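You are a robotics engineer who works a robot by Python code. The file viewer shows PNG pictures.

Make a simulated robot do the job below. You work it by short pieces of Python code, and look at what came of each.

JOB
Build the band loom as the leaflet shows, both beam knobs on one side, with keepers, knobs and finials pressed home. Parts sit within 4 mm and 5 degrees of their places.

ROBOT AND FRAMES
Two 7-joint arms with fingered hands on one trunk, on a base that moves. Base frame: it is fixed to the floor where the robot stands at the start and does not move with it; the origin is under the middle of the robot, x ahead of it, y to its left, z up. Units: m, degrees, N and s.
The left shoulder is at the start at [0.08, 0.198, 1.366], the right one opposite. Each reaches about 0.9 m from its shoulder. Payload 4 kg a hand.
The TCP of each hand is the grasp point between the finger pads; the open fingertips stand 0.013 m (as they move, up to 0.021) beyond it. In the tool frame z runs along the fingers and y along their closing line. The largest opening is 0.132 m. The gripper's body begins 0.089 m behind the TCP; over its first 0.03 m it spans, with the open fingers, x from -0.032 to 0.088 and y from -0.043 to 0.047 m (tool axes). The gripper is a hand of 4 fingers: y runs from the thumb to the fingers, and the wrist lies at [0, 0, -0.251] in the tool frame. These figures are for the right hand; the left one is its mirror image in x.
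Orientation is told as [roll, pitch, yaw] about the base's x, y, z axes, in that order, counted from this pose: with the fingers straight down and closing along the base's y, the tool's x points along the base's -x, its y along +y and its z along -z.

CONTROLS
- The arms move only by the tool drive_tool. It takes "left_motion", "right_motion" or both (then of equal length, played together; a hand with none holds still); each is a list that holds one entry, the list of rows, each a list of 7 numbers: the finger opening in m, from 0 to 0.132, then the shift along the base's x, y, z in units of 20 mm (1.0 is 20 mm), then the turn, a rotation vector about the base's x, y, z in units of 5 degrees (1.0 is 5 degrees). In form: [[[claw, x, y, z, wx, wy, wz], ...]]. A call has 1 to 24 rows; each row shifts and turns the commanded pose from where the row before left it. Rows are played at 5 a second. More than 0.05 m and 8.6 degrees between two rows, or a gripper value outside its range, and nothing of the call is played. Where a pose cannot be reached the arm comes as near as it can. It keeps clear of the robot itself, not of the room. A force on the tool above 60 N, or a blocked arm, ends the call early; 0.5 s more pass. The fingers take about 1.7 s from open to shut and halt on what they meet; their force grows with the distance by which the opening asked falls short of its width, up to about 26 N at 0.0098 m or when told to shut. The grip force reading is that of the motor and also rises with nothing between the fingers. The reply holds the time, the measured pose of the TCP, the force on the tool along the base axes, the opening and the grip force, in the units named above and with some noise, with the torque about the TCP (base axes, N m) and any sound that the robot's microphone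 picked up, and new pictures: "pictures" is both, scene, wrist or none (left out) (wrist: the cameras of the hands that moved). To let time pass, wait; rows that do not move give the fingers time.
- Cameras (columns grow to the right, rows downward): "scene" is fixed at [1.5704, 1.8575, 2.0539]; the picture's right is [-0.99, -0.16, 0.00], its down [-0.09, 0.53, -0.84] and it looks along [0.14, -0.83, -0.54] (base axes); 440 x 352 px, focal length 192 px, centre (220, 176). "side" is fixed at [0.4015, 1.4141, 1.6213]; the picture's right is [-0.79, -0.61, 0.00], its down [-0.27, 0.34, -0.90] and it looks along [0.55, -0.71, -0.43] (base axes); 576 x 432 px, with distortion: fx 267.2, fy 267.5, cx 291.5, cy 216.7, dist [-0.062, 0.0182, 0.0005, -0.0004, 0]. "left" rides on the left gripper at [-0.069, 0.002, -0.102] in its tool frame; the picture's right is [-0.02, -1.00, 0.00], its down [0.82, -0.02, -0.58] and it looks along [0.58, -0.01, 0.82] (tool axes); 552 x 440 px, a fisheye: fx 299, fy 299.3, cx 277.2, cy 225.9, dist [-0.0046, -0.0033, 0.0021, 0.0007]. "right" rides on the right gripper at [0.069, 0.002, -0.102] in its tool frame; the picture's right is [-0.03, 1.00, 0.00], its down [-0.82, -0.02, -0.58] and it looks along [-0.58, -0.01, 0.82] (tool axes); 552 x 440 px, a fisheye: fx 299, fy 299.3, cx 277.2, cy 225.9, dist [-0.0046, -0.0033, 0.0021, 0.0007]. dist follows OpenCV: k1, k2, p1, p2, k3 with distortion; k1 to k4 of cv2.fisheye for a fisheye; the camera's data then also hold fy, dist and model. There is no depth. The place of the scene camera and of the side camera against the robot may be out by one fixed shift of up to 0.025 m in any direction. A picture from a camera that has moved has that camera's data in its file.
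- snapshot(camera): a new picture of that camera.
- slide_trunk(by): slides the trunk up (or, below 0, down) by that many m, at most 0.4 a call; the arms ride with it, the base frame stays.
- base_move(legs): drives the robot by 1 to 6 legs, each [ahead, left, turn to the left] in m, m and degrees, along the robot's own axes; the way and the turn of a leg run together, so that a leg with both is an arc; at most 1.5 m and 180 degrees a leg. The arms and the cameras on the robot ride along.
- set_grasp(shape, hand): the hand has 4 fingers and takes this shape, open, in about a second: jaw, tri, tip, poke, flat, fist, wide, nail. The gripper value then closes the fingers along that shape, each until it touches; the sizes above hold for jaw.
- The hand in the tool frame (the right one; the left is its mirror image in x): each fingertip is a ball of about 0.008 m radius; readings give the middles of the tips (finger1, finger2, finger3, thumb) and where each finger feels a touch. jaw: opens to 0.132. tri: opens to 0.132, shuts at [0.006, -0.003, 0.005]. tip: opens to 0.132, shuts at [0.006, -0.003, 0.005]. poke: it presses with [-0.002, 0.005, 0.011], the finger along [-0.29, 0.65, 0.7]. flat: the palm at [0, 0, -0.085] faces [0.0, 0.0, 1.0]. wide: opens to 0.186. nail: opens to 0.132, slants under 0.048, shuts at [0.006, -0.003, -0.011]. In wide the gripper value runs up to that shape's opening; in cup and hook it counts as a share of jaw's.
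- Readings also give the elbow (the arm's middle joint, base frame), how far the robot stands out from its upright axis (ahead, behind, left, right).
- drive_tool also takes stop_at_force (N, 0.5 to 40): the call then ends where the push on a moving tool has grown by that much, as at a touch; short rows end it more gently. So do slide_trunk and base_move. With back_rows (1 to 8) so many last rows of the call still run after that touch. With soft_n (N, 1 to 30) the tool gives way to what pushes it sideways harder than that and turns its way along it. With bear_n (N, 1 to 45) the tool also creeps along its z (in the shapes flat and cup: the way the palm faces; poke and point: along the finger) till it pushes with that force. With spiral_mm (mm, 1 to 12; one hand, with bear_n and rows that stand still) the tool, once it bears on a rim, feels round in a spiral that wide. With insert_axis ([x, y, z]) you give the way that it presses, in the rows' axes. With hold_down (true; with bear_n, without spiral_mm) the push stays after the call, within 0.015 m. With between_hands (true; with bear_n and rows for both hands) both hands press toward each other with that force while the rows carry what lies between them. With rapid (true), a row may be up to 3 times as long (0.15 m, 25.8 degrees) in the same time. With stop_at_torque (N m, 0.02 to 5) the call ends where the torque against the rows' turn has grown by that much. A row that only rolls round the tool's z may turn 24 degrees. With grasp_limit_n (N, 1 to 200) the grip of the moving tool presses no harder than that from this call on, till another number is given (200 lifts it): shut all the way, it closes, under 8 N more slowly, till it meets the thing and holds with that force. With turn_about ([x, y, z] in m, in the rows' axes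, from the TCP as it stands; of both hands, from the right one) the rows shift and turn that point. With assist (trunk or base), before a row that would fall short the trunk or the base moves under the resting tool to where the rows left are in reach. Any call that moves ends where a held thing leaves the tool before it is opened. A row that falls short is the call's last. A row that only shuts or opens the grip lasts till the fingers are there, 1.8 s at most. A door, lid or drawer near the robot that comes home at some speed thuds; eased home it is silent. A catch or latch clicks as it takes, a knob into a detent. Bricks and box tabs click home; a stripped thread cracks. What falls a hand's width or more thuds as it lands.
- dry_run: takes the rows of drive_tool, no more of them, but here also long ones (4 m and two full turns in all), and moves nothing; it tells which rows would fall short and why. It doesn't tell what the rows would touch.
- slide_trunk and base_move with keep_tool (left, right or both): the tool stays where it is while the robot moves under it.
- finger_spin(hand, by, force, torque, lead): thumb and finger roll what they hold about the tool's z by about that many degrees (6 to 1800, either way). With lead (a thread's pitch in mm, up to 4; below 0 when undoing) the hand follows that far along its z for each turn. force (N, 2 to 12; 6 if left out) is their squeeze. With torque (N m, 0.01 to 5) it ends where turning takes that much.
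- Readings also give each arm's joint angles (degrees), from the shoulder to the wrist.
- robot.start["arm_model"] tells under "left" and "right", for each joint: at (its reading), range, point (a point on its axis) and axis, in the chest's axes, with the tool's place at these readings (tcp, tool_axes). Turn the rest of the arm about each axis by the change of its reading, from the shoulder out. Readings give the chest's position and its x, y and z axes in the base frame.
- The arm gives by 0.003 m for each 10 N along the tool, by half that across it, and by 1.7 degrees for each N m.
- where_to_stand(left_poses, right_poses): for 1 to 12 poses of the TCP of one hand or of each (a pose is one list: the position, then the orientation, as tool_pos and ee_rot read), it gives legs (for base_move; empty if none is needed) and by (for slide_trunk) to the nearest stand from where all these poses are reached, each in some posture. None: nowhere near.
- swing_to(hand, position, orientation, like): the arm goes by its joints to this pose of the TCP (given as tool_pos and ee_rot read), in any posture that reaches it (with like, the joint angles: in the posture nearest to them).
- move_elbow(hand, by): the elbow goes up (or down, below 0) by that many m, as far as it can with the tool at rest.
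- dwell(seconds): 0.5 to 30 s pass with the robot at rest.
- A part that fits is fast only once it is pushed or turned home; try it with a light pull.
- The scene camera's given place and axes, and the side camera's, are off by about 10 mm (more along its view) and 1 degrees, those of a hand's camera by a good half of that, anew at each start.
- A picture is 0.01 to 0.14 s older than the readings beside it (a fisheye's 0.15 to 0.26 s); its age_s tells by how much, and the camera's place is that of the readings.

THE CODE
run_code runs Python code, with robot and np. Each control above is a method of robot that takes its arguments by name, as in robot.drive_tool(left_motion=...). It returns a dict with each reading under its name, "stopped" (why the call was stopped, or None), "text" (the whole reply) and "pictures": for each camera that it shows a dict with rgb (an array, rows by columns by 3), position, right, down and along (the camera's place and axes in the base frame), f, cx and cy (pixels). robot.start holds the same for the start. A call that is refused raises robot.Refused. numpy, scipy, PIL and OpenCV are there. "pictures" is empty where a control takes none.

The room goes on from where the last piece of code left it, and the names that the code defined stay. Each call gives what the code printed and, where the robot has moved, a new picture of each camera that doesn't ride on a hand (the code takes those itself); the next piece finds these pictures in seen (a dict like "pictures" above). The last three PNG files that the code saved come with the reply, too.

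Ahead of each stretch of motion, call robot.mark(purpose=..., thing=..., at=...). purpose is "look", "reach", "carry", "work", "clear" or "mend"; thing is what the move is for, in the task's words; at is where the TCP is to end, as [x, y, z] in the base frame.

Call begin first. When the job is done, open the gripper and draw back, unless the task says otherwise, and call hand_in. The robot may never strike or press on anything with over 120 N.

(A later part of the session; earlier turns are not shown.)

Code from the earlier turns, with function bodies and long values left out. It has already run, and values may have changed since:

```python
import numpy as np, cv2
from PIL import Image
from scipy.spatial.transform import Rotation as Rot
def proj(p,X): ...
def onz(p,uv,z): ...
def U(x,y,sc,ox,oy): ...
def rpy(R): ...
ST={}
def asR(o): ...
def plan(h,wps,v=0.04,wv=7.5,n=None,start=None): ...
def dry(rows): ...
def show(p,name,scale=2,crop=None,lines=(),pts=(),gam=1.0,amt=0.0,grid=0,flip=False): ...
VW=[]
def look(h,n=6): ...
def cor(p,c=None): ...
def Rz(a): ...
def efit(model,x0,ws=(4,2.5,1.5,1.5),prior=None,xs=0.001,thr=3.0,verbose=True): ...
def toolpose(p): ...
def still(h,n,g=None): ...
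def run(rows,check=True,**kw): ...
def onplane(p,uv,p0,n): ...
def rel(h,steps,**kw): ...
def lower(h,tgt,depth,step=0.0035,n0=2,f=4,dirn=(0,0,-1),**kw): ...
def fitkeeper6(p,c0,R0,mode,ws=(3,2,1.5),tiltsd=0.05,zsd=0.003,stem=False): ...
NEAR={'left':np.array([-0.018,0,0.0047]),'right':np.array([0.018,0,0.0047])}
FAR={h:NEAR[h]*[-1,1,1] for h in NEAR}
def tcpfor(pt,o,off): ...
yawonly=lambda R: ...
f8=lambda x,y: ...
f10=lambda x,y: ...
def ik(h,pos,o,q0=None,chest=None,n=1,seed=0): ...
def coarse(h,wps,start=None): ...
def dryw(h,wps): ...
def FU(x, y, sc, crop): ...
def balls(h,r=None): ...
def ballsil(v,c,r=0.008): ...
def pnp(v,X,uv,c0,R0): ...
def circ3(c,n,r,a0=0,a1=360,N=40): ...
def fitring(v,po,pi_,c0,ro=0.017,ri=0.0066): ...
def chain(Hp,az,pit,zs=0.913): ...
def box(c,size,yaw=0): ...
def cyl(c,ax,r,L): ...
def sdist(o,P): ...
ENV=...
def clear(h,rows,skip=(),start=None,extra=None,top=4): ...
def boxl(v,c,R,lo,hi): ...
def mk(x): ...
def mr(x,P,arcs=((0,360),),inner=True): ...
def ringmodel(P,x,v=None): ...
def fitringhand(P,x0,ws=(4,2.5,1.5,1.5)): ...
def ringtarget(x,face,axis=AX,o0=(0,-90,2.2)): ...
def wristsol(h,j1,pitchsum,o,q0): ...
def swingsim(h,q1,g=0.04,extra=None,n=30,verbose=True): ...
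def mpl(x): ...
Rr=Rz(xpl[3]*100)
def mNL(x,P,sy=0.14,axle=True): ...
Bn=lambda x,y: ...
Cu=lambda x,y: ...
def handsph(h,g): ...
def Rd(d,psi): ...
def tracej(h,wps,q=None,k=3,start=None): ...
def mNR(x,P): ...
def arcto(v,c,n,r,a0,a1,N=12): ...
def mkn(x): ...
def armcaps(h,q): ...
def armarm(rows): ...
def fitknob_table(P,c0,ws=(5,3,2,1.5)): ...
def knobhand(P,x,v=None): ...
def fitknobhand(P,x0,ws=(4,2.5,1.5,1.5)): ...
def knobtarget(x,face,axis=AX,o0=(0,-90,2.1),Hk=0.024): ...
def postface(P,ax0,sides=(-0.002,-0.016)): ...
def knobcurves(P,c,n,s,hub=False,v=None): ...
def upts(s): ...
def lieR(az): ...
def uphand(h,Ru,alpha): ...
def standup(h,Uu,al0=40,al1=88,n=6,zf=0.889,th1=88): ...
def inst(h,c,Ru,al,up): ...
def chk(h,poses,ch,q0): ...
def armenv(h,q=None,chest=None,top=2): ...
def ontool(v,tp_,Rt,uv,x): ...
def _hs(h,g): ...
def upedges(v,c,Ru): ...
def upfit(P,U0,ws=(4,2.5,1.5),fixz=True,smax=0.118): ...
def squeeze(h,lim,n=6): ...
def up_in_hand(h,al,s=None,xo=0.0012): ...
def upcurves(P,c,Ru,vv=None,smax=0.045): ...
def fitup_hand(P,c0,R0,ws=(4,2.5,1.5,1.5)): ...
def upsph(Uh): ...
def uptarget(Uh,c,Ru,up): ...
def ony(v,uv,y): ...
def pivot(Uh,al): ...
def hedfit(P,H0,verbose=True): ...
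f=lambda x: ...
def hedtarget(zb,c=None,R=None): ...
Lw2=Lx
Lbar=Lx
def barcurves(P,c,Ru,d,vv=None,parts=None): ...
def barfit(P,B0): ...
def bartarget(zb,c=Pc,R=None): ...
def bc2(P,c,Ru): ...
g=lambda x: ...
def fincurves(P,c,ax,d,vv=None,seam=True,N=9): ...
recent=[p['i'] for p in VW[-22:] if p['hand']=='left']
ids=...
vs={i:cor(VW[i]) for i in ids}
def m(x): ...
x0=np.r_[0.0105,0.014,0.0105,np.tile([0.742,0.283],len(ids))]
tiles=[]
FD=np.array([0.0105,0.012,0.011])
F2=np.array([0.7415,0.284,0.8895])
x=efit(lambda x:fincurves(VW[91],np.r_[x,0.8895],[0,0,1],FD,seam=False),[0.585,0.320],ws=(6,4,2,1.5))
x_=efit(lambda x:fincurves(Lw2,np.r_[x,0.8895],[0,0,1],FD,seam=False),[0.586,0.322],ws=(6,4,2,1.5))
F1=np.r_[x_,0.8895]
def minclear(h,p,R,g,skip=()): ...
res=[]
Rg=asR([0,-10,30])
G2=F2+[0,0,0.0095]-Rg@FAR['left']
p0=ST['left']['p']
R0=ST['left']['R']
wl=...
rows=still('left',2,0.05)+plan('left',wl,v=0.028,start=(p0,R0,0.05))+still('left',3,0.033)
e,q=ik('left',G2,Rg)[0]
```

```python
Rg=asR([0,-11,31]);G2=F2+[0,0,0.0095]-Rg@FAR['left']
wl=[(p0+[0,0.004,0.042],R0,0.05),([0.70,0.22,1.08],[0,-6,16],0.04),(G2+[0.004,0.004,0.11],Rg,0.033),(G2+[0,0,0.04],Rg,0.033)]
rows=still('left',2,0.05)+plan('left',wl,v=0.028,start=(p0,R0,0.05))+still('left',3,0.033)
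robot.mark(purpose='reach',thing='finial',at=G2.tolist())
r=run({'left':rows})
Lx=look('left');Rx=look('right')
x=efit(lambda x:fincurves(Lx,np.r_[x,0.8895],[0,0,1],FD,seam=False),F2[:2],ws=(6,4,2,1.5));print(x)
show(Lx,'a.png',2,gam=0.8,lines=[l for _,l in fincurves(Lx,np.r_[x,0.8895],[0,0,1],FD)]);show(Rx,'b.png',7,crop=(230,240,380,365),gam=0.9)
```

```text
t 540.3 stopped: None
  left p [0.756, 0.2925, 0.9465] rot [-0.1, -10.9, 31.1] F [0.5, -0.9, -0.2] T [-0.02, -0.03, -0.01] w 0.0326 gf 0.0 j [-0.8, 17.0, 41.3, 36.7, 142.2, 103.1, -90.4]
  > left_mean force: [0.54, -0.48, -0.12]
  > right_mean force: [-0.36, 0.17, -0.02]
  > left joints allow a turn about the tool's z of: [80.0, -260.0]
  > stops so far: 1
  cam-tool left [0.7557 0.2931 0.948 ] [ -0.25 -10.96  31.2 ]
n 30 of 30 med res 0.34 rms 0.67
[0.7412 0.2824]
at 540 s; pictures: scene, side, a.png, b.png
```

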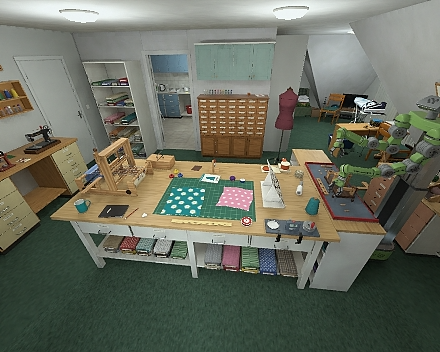

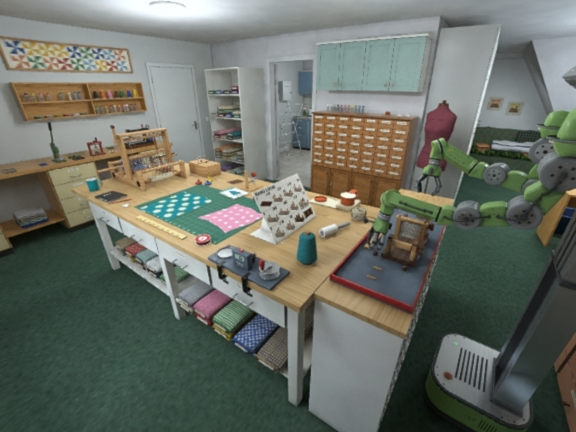

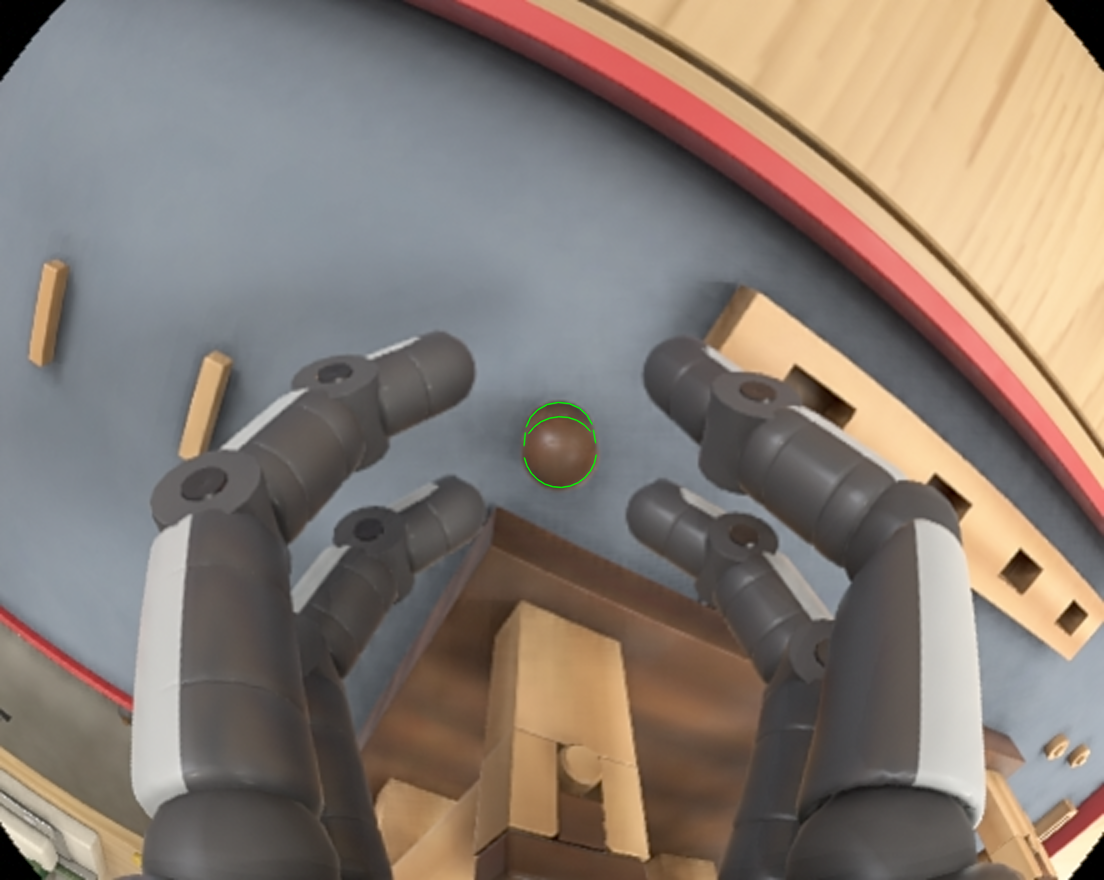

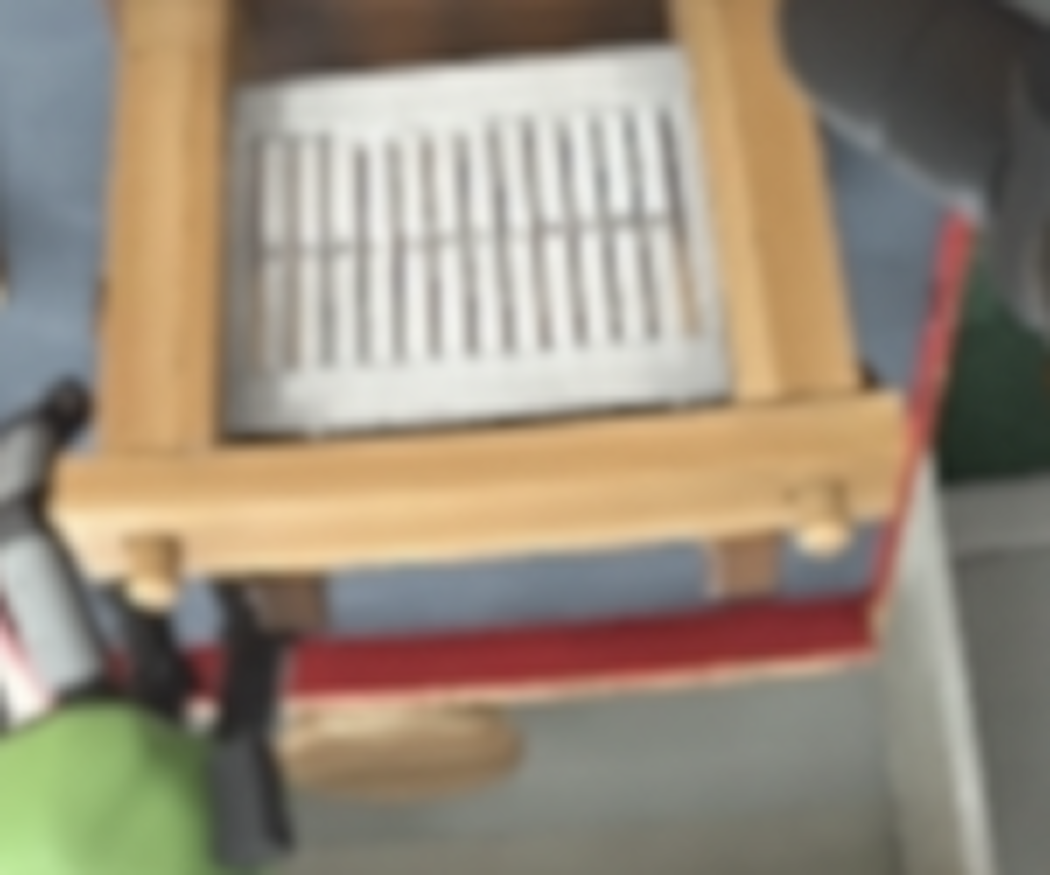

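```python
F2=np.r_[x,0.8895];ENV['fin2']=cyl(F2+[0,0,0.0115],[0,0,1],0.0105,0.023)
G2=F2+[0,0,0.0092]-Rg@FAR['left']
rows=plan('left',[(G2+[0,0,0.022],Rg,0.030),(G2,Rg,0.030)],v=0.008)+still('left',3,0.030);clear('left',rows,top=5)
r=run({'left':rows},stop_at_force=3)
Lx=look('left')
x=efit(lambda x:fincurves(Lx,x,[0,0,1],FD,seam=False),F2,ws=(4,2,1.5),prior=lambda x:[(x[2]-0.8895)/0.002]);print(x.round(4),efit.sd*1000)
print((balls('left')-x)@Rz(31))
show(Lx,'a.png',5,crop=(200,160,360,320),gam=0.7,lines=[l for _,l in fincurves(Lx,x,[0,0,1],FD)])
```

```text
clear floor 1.9 mm row 6 [0.018, 0.023, 0.005]
   clear fin2 3.7 mm row 4 [0.018, 0.023, 0.005]
   clear rack 5.4 mm row 6 [-0.018, -0.028, -0.001]
   clear FL 9.3 mm row 6 [0.0, 0.0, -0.15]
   clear plate 14.3 mm row 5 [0.018, 0.028, -0.001]
t 542.9 stopped: stopped in row 9 (left hand): the force on the tool changed by as much as was asked; the commanded pose now lies on the row's line, as far along as the tool got
  left p [0.7556, 0.29, 0.9048] rot [-0.1, -10.8, 31.1] F [-0.5, -0.3, 1.8] T [0.04, 0.0, -0.01] w 0.0309 gf 0.0 j [-1.1, 19.9, 34.3, 34.9, 145.5, 95.4, -86.1]
  > left_mean force: [-0.1, -0.42, 1.87]
  > left_touch: [-, [0.023, 0.0218, 0.0139], -, -]
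  > right_mean force: [0.08, 0.1, -0.4]
  > left joints allow a turn about the tool's z of: [90.0, -260.0]
  > stops so far: 1
  > stopped in row 9 (left hand): the force on the tool changed by as much as was asked; the commanded pose now lies on the row's line, as far along as the tool got
  cam-tool left [0.7563 0.291  0.9078] [ -0.24 -10.97  31.14]
n 31 of 30 med res 0.21 rms 0.45
[0.7424 0.2837 0.8919] [0.2869 0.2039 0.554 ]
[[ 0.0343  0.0227  0.0148]
 [-0.0014  0.0219  0.0077]
 [-0.0013 -0.0247  0.0074]
 [ 0.0357 -0.0249  0.0146]]
at 543 s; pictures: scene, side, a.png
```

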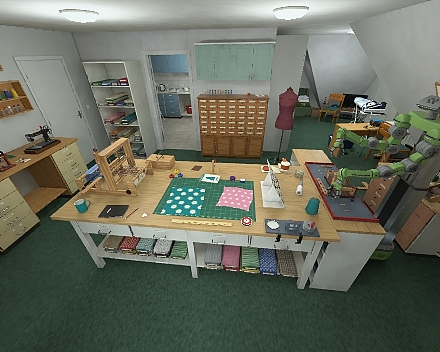

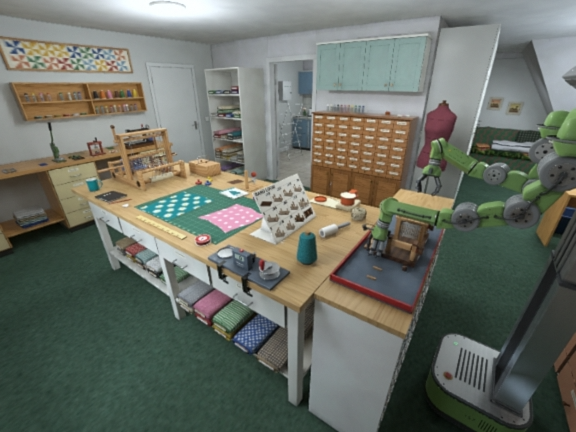

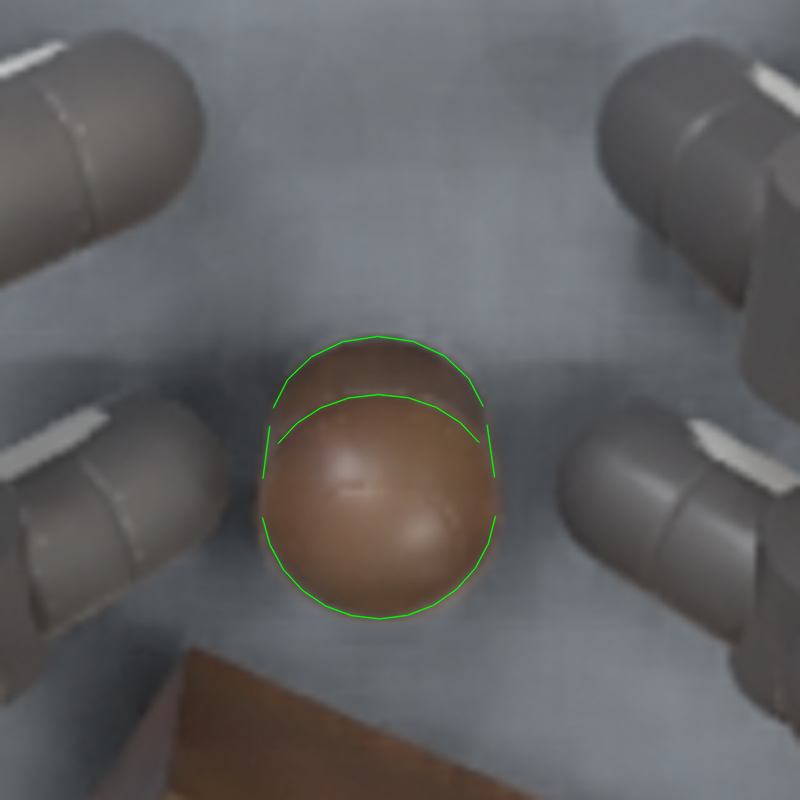

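```python
r=squeeze('left',6,n=4)
Lx=look('left');show(Lx,'a.png',5,crop=(200,160,360,320),gam=0.7)
```

```text
t 545.2 stopped: None
  left p [0.7555, 0.2901, 0.9048] rot [-0.1, -10.9, 31.1] F [-0.2, 0.3, -0.5] T [0.04, 0.0, 0.04] w 0.0049 gf 5.9 j [-1.1, 19.8, 34.3, 35.0, 145.5, 95.3, -86.1]
  > left_mean force: [-0.05, -0.04, 0.41]
  > left_touch: [-, [0.0192, 0.0105, 0.0025], [0.0182, -0.0113, 0.0026], -]
  > right_mean force: [-0.17, -0.04, -0.06]
  > left joints allow a turn about the tool's z of: [90.0, -260.0]
  > stops so far: 1
  cam-tool left [0.7562 0.291  0.9077] [ -0.27 -11.    31.14]
[[-0.0179, 0.0064, 0.0041], [0.0179, 0.016, 0.0046], [0.0183, -0.0166, 0.0056], [-0.0186, -0.0048, 0.0038]] [None, [0.0192, 0.0105, 0.0025], [0.0182, -0.0113, 0.0026], None]
at 545 s; pictures: scene, side, a.png
```

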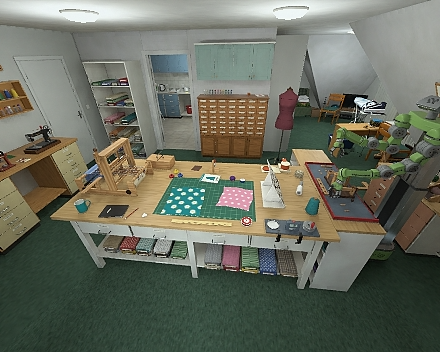

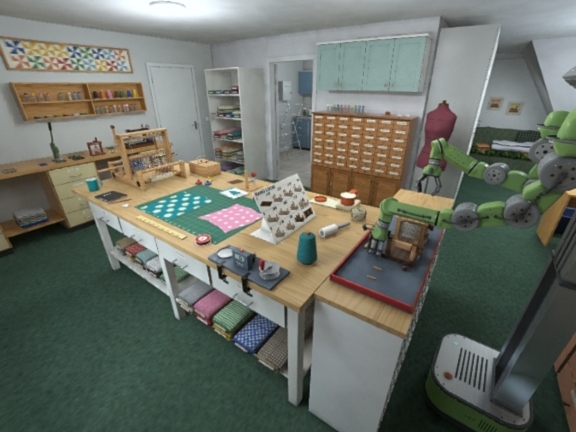

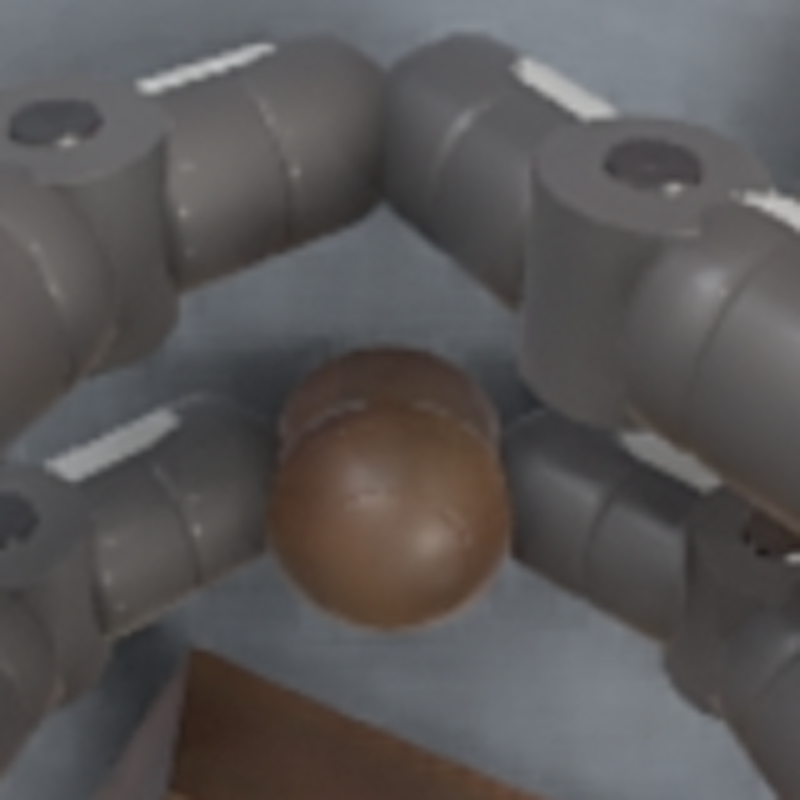

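```python
def finfit(P,F0,d=None,free_axis=True):
    vv=cor(P);tp_,Rt=toolpose(P);c0,a0=F0;d=FD if d is None else d;pv=0.0095
    def g(x): a=Rot.from_rotvec([x[3],x[4],0]).as_matrix()@a0;return x[:3]-a*pv,a
    def m(x): c,a=g(x);return fincurves(P,tp_+Rt@c,Rt@a,d,vv,seam=True)
    q0=c0+a0*pv
    x=efit(m,np.r_[q0,0,0],ws=(3,2,1.5),prior=lambda x:np.r_[(x[:3]-q0)/0.001,x[3:5]/0.04]*0.5);c,a=g(x)
    print('pinch pt',x[:3].round(4),'axis',(Rt@a).round(3),'foot',(tp_+Rt@c).round(4),(efit.sd[:3]*1000).round(2),np.degrees(efit.sd[3:]).round(1));return (c,a),m(x)
FD=np.array([0.0107,0.012,0.011]);Lf0=Lx
x=efit(lambda x:fincurves(Lx,np.r_[x,0.890],[0,0,1],FD),F2[:2],ws=(4,2,1.5));tp_,Rt=toolpose(Lx);FH=(Rt.T@(np.r_[x,0.890]-tp_),Rt.T@[0,0,1]);print(FH,FH[0]+FH[1]*0.0095)
FH0=FH;FH,ls=finfit(Lx,FH)
robot.mark(purpose='carry',thing='finial',at=[0.717,0.112,1.08])
r=rel('left',[(0,0,0.003),(0,0,0.004),(0,0,0.005),(0,0,0.004)]+[(0,0,0)]*4)
Lx=look('left');FH,ls=finfit(Lx,FH);show(Lx,'a.png',5,crop=(200,160,360,320),gam=0.7,lines=[l for _,l in ls])
```

```text
n 35 of 39 med res 0.39 rms 0.57
(array([ 0.0209, -0.0001,  0.014 ]), array([-0.1908, -0.0046, -0.9816])) [ 0.0191 -0.0001  0.0047]
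n 42 of 39 med res 0.21 rms 0.58
pinch pt [ 0.0184 -0.      0.0039] axis [-0.023  0.005  1.   ] foot [0.7416 0.282  0.8909] [0.45 0.09 0.51] [0.9 1.1]
t 546.9 stopped: None
  left p [0.757, 0.2906, 0.9223] rot [-0.1, -10.9, 31.1] F [0.7, -0.7, 0.8] T [0.01, -0.01, -0.02] w 0.0049 gf 6.3 j [-1.1, 18.6, 37.1, 35.9, 144.2, 98.5, -87.7]
  > left_mean force: [0.05, 0.05, 0.22]
  > left_touch: [-, [0.0184, 0.0118, 0.0034], [0.0178, -0.0114, 0.0037], -]
  > right_mean force: [0.11, -0.12, 0.23]
  > left joints allow a turn about the tool's z of: [90.0, -260.0]
  > stops so far: 1
  cam-tool left [0.7562 0.2907 0.9224] [ -0.23 -11.06  31.24]
n 42 of 39 med res 0.24 rms 0.58
pinch pt [ 0.0187 -0.0001  0.0043] axis [ 0.005 -0.005  1.   ] foot [0.7413 0.2816 0.9051] [0.44 0.1  0.52] [1.1 1. ]
at 547 s; pictures: scene, side, a.png
```

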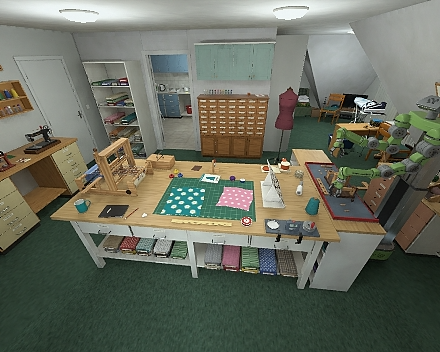

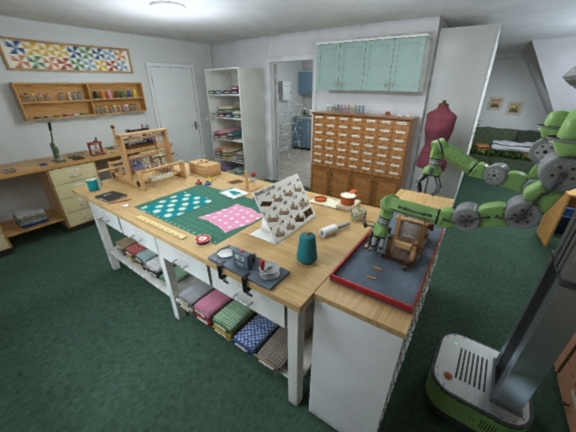

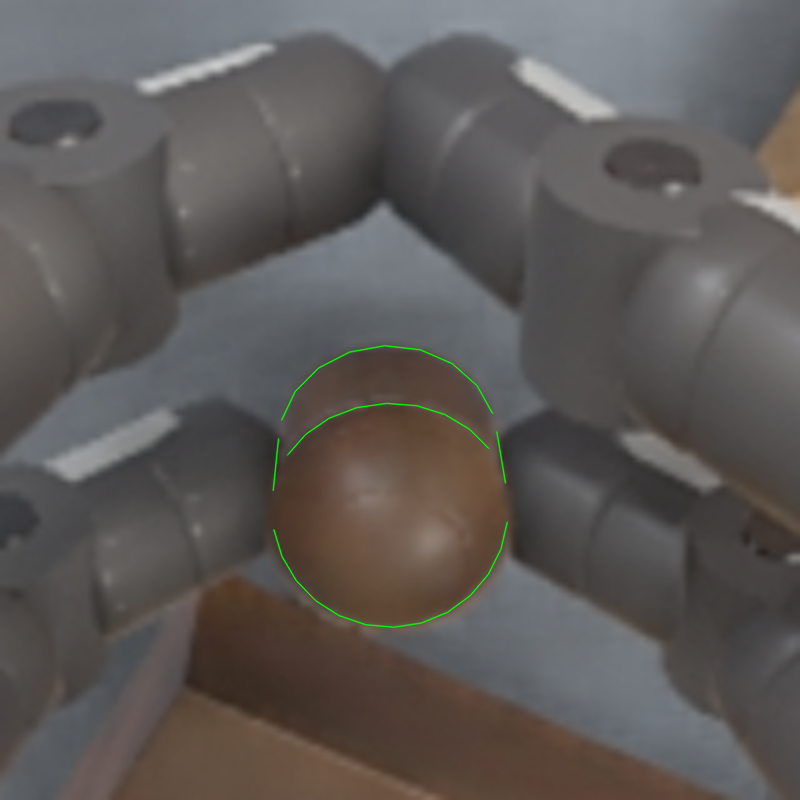

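```python
ENV.pop('fin2',None);FH=(FH0[0]*0.5+FH[0]*0.5,FH0[1])
PF=np.array([0.6995,0.1112,1.0605]);PN=np.array([0.5757,0.1068,1.0605])
def fintarget(pin,up,yaw):
    R=asR([0,-11,yaw]);a=R@FH[1];c=np.cross(a,[0,0,1]);R=Rot.from_rotvec(c).as_matrix()@R;return pin+[0,0,up]-R@FH[0],R
T5=fintarget(PF,0.013,4);print(T5[0],rpy(T5[1]))
p0=ST['left']['p'].copy()
fs=np.array([[*(FH[0]+FH[1]*0.011),0.012],[*(FH[0]+FH[1]*0.005),0.0105]])
wl=[(p0+[0.003,0.002,0.08],None,0.0),([0.748,0.22,1.07],[0,-11,20],0.0),(T5[0]+[0.004,0.03,0.004],T5[1],0.0),(T5[0],T5[1],0.0)]
rows=plan('left',wl,v=0.018,wv=5)+still('left',3,0.0);print(len(rows),dry({'left':rows}));clear('left',rows,extra=fs,top=5)
```

```text
[0.7171 0.1125 1.091 ] [ -0.2686 -11.0011   4.0513]
23 every row is in reach
   clear pinF 7.5 mm row 19 [0.02, -0.0, 0.009]
   clear floor 16.8 mm row 0 [0.02, -0.0, 0.009]
   clear FL 17.0 mm row 0 [0.018, 0.031, -0.092]
   clear plate 17.6 mm row 0 [0.018, 0.013, -0.001]
   clear bar 20.5 mm row 19 [0.02, -0.0, 0.009]
at 547 s; pictures: scene, side
```

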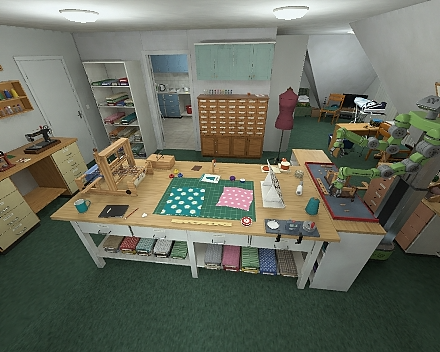

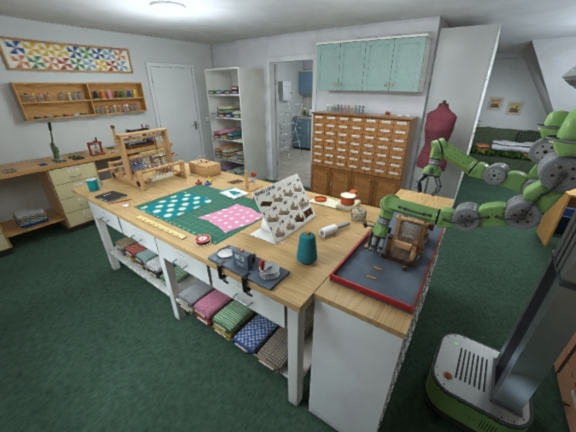

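```python
r=run({'left':rows})
Lx=look('left');Rx=look('right');FH1,ls=finfit(Lx,FH)
show(Lx,'a.png',5,crop=(190,160,370,400),gam=0.8);show(Rx,'b.png',12,crop=(225,300,290,380),gam=0.8,amt=0.5)
```

```text
t 551.6 stopped: None
  left p [0.7164, 0.1113, 1.0909] rot [-0.2, -10.9, 4.0] F [0.5, 0.3, -0.2] T [0.03, -0.03, -0.03] w 0.0049 gf 5.4 j [-19.4, 11.5, 64.8, 36.7, 129.6, 128.6, -114.2]
  > left_mean force: [-0.16, -0.02, -0.05]
  > left_touch: [-, [0.0178, 0.0109, 0.0025], [0.0177, -0.0112, 0.0027], -]
  > right_mean force: [0.13, -0.01, -0.16]
  > left joints allow a turn about the tool's z of: [60.0, -310.0]
  > stops so far: 1
  cam-tool left [0.7165 0.1116 1.0907] [ -0.1  -10.99   4.02]
n 43 of 39 med res 0.25 rms 0.52
pinch pt [0.0182 0.0002 0.0033] axis [-0.005  0.019  1.   ] foot [0.6993 0.1104 1.0746] [0.46 0.1  0.56] [1.1 0.8]
at 552 s; pictures: scene, side, a.png, b.png
```

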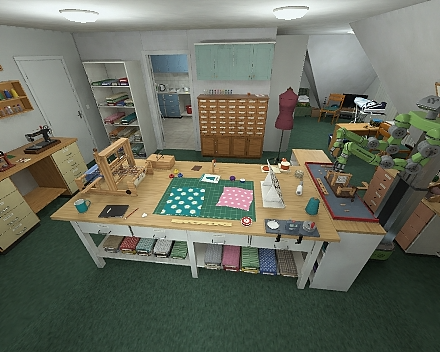

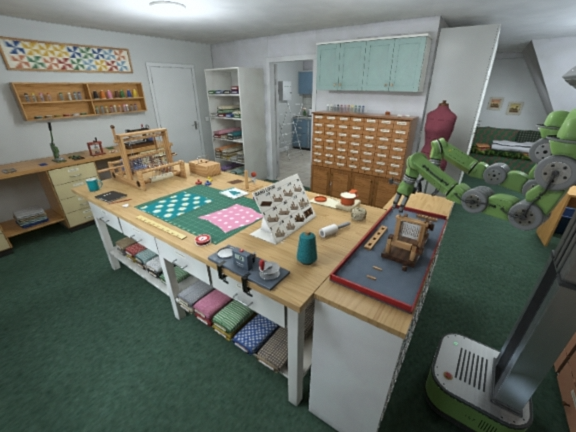

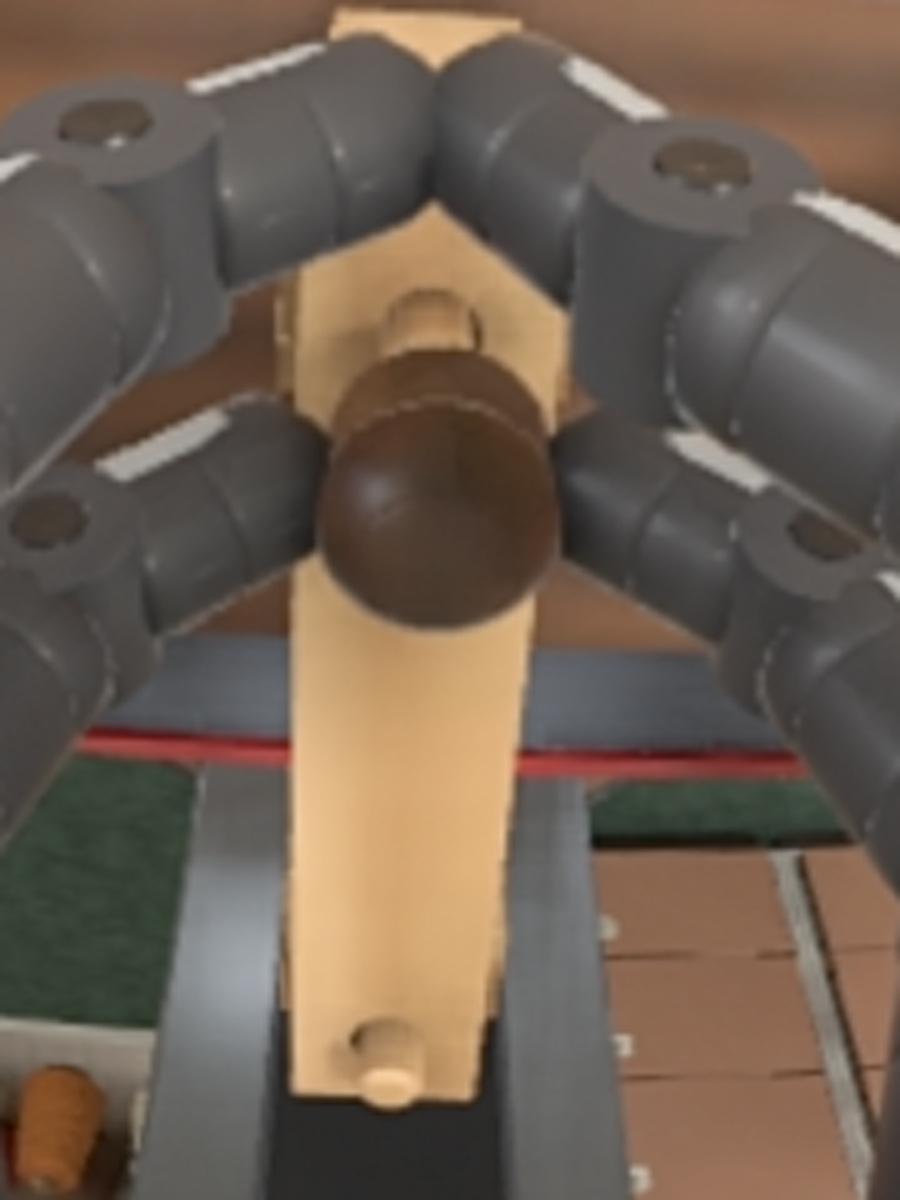

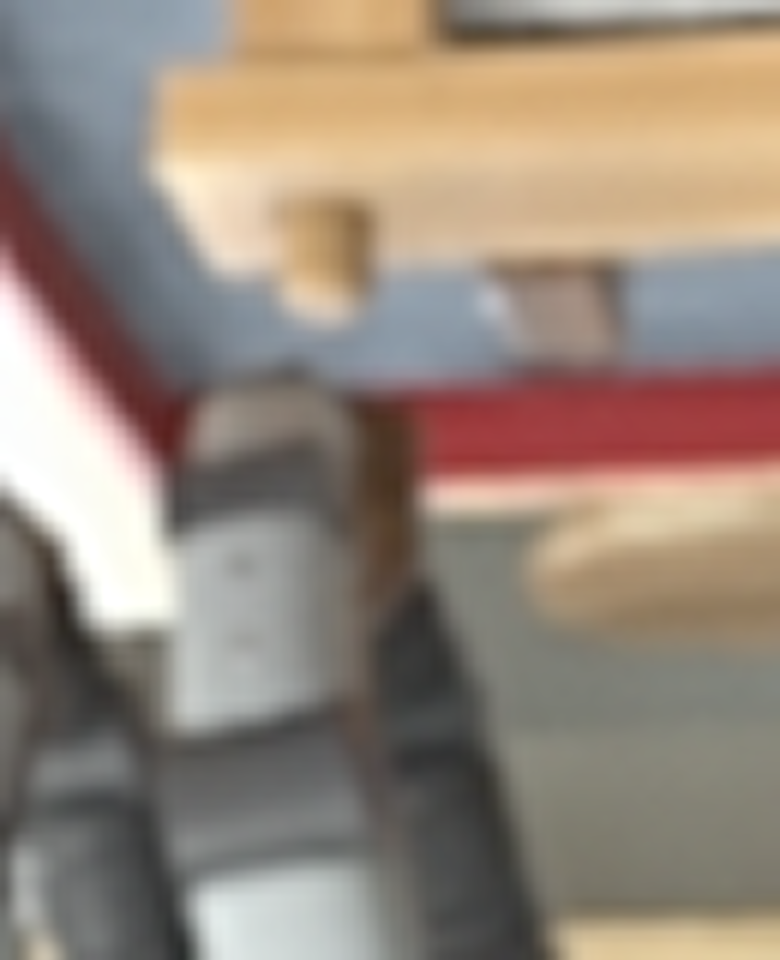

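```python
vl=cor(Lx);vr=cor(Rx);tp_,Rt=toolpose(Lx)
for z in(1.046,1.0475):
    print(z,'pin front',onz(vl,U(430,290,5,190,160),z)[0].round(4),'sides',onz(vl,U(386,332,5,190,160),z)[0].round(4),onz(vl,U(473,332,5,190,160),z)[0].round(4),'bar end',[onz(vl,U(x,y,5,190,160),z)[0].round(4) for x,y in((336,8),(521,18),(292,1094),(473,1100))])
print('finial foot',(tp_+Rt@FH[0]).round(4),(tp_+Rt@FH1[0]).round(4))
n_=Rr@[0,1,0];p0=np.array([0.6365,0.1087,1.05])
print([onplane(vr,U(x,y,12,225,300),p0,n_)[0].round(4) for x,y in((277,260),(372,260),(325,295),(417,470))])
```

```text
1.046 pin front [0.7037 0.1115 1.046 ] sides [0.6981 0.1161 1.046 ] [0.6989 0.1061 1.046 ] bar end [array([0.7351, 0.1243, 1.046 ]), array([0.7358, 0.1047, 1.046 ]), array([0.5555, 0.1218, 1.046 ]), array([0.5569, 0.0912, 1.046 ])]
1.0475 pin front [0.7043 0.1116 1.0475] sides [0.6988 0.1161 1.0475] [0.6996 0.1063 1.0475] bar end [array([0.7354, 0.1243, 1.0475]), array([0.7361, 0.1048, 1.0475]), array([0.5576, 0.1218, 1.0475]), array([0.559 , 0.0915, 1.0475])]
finial foot [0.6988 0.1104 1.0732] [0.6993 0.1104 1.0746]
[array([0.7029, 0.1112, 1.0529]), array([0.6922, 0.1108, 1.0535]), array([0.6973, 0.111 , 1.0574]), array([0.6868, 0.1106, 1.0785])]
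at 552 s; pictures: none, as the robot has not moved
```

```python
tg=(ST['left']['p']+[0.0002,0.0009,-0.006],ST['left']['R'])
robot.mark(purpose='carry',thing='finial',at=(tg[0]+[0,0,-0.02]).tolist())
z0=ST['left']['p'][2]
r=lower('left',tg,0.022,step=0.002,n0=2,f=3);print('down',z0-ST['left']['p'][2])
Lx=look('left');Rx=look('right');FH1,ls=finfit(Lx,FH)
show(Lx,'a.png',5,crop=(190,160,370,400),gam=0.8);show(Rx,'b.png',12,crop=(225,290,290,370),gam=0.8,amt=0.5)
```

```text
t 554.9 stopped: stopped in row 13 (left hand): the force on the tool changed by as much as was asked; the commanded pose now lies on the row's line, as far along as the tool got
  left p [0.7168, 0.1124, 1.0663] rot [-0.2, -10.8, 4.0] F [0.4, -0.3, 0.4] T [0.01, 0.01, 0.02] w 0.0049 gf 5.9 j [-19.4, 10.8, 61.6, 38.2, 132.0, 125.0, -111.8]
  > left_touch: [-, [0.019, 0.0107, 0.0026], [0.0184, -0.0114, 0.0043], -]
  > left joints allow a turn about the tool's z of: [70.0, -300.0]
  > stops so far: 1
  > stopped in row 13 (left hand): the force on the tool changed by as much as was asked; the commanded pose now lies on the row's line, as far along as the tool got
  cam-tool left [0.7164 0.1121 1.0676] [ -0.28 -10.92   4.13]
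down 0.023129060879017116
n 41 of 39 med res 0.16 rms 0.39
pinch pt [ 0.0191 -0.      0.0045] axis [-0.021  0.01   1.   ] foot [0.6988 0.1107 1.0501] [0.36 0.08 0.43] [0.9 0.8]
at 555 s; pictures: scene, side, a.png, b.png
```

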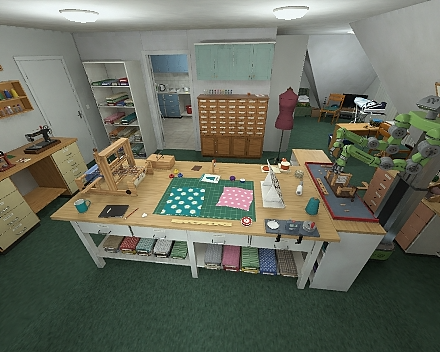

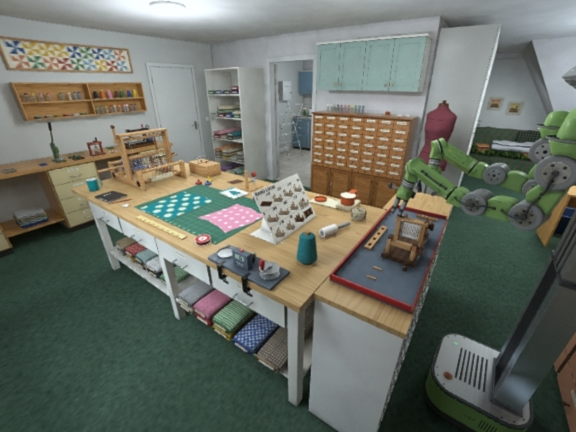

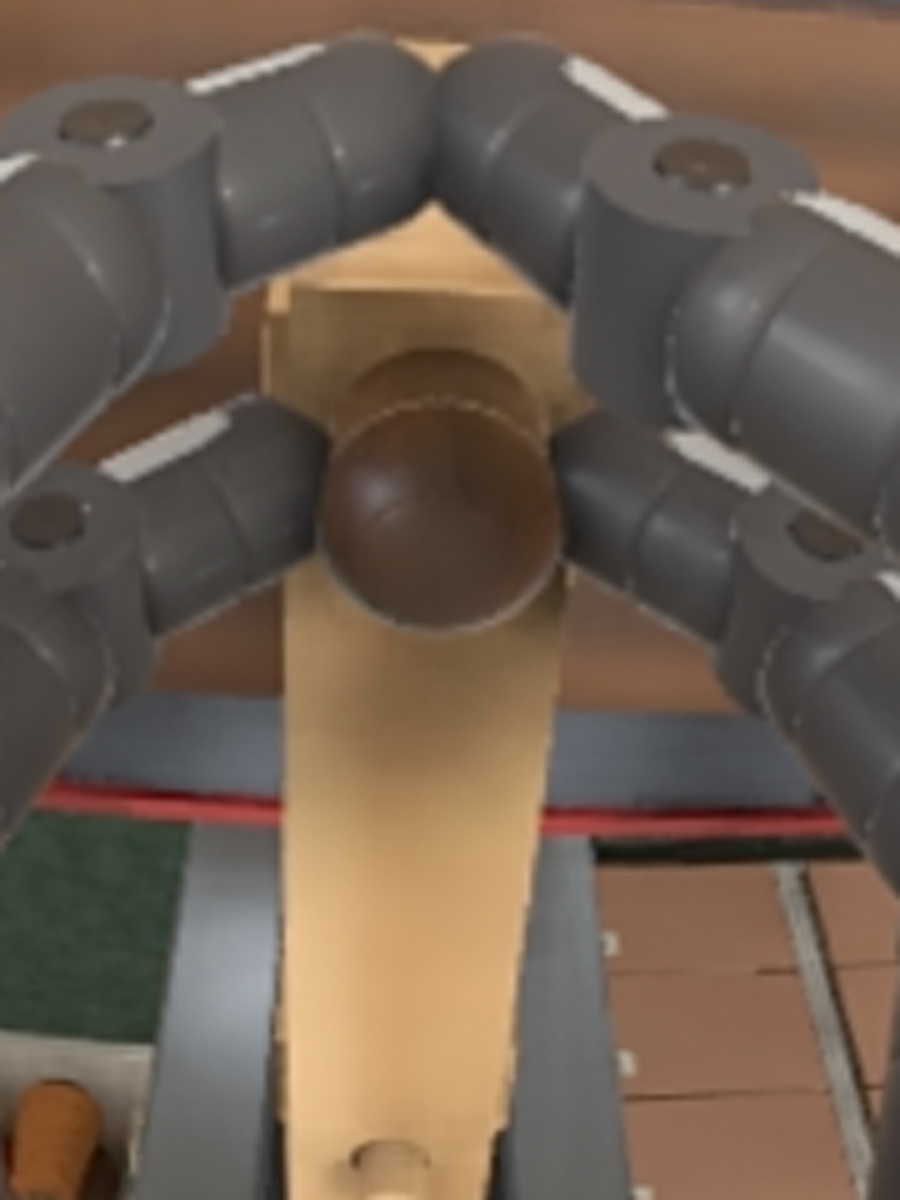

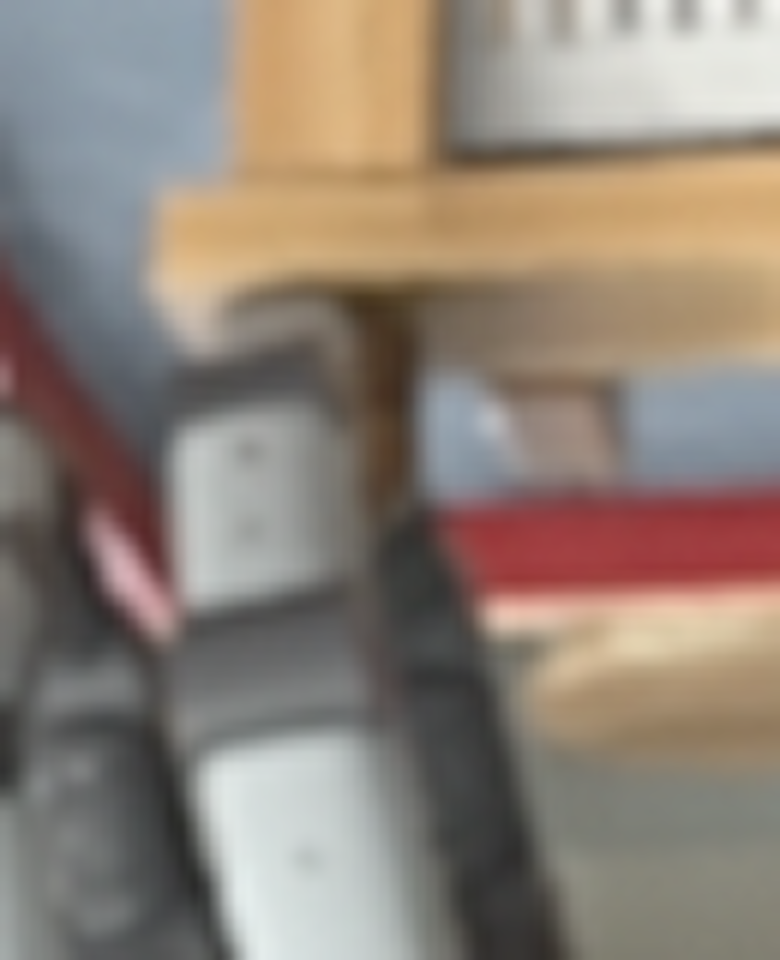

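```python
robot.mark(purpose='work',thing='finial',at=(ST['left']['p']+[0,0,-0.003]).tolist())
z0=ST['left']['p'][2]
r=rel('left',[(0,0,0)]*3+[(0,0,-0.001)]*9,stop_at_force=11,grasp_limit_n=18);print('down',z0-ST['left']['p'][2]);print(r['left_fingertips'])
Lx=look('left');Rx=look('right');FH1,ls=finfit(Lx,FH1)
show(Lx,'a.png',5,crop=(190,160,370,400),gam=0.8);show(Rx,'b.png',12,crop=(225,290,290,370),gam=0.8,amt=0.5)
```

```text
t 557.8 stopped: stopped in row 12 (left hand): the force on the tool changed by as much as was asked; the commanded pose now lies on the row's line, as far along as the tool got
  left p [0.7168, 0.1115, 1.0669] rot [-0.2, -10.8, 4.0] F [0.2, 1.1, 2.4] T [-0.02, 0.03, -0.01] w 0.005 gf 18.0 j [-19.3, 11.0, 61.4, 38.2, 132.1, 124.8, -111.7]
  > left_touch: [-, [0.019, 0.0102, 0.0037], [0.019, -0.011, 0.003], -]
  > left joints allow a turn about the tool's z of: [70.0, -300.0]
  > stops so far: 1
  > stopped in row 12 (left hand): the force on the tool changed by as much as was asked; the commanded pose now lies on the row's line, as far along as the tool got
  cam-tool left [0.7175 0.1116 1.0671] [ -0.23 -10.96   4.12]
down 0.0005395246971773293
[[-0.0179, 0.0064, 0.0041], [0.0182, 0.0147, 0.0043], [0.0182, -0.0154, 0.0044], [-0.0194, -0.0034, 0.0039]]
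n 39 of 39 med res 0.13 rms 0.59
pinch pt [ 0.0191 -0.      0.0035] axis [-0.016  0.005  1.   ] foot [0.6996 0.1102 1.0505] [0.4  0.09 0.47] [1.  0.8]
at 558 s; pictures: scene, side, a.png, b.png
```

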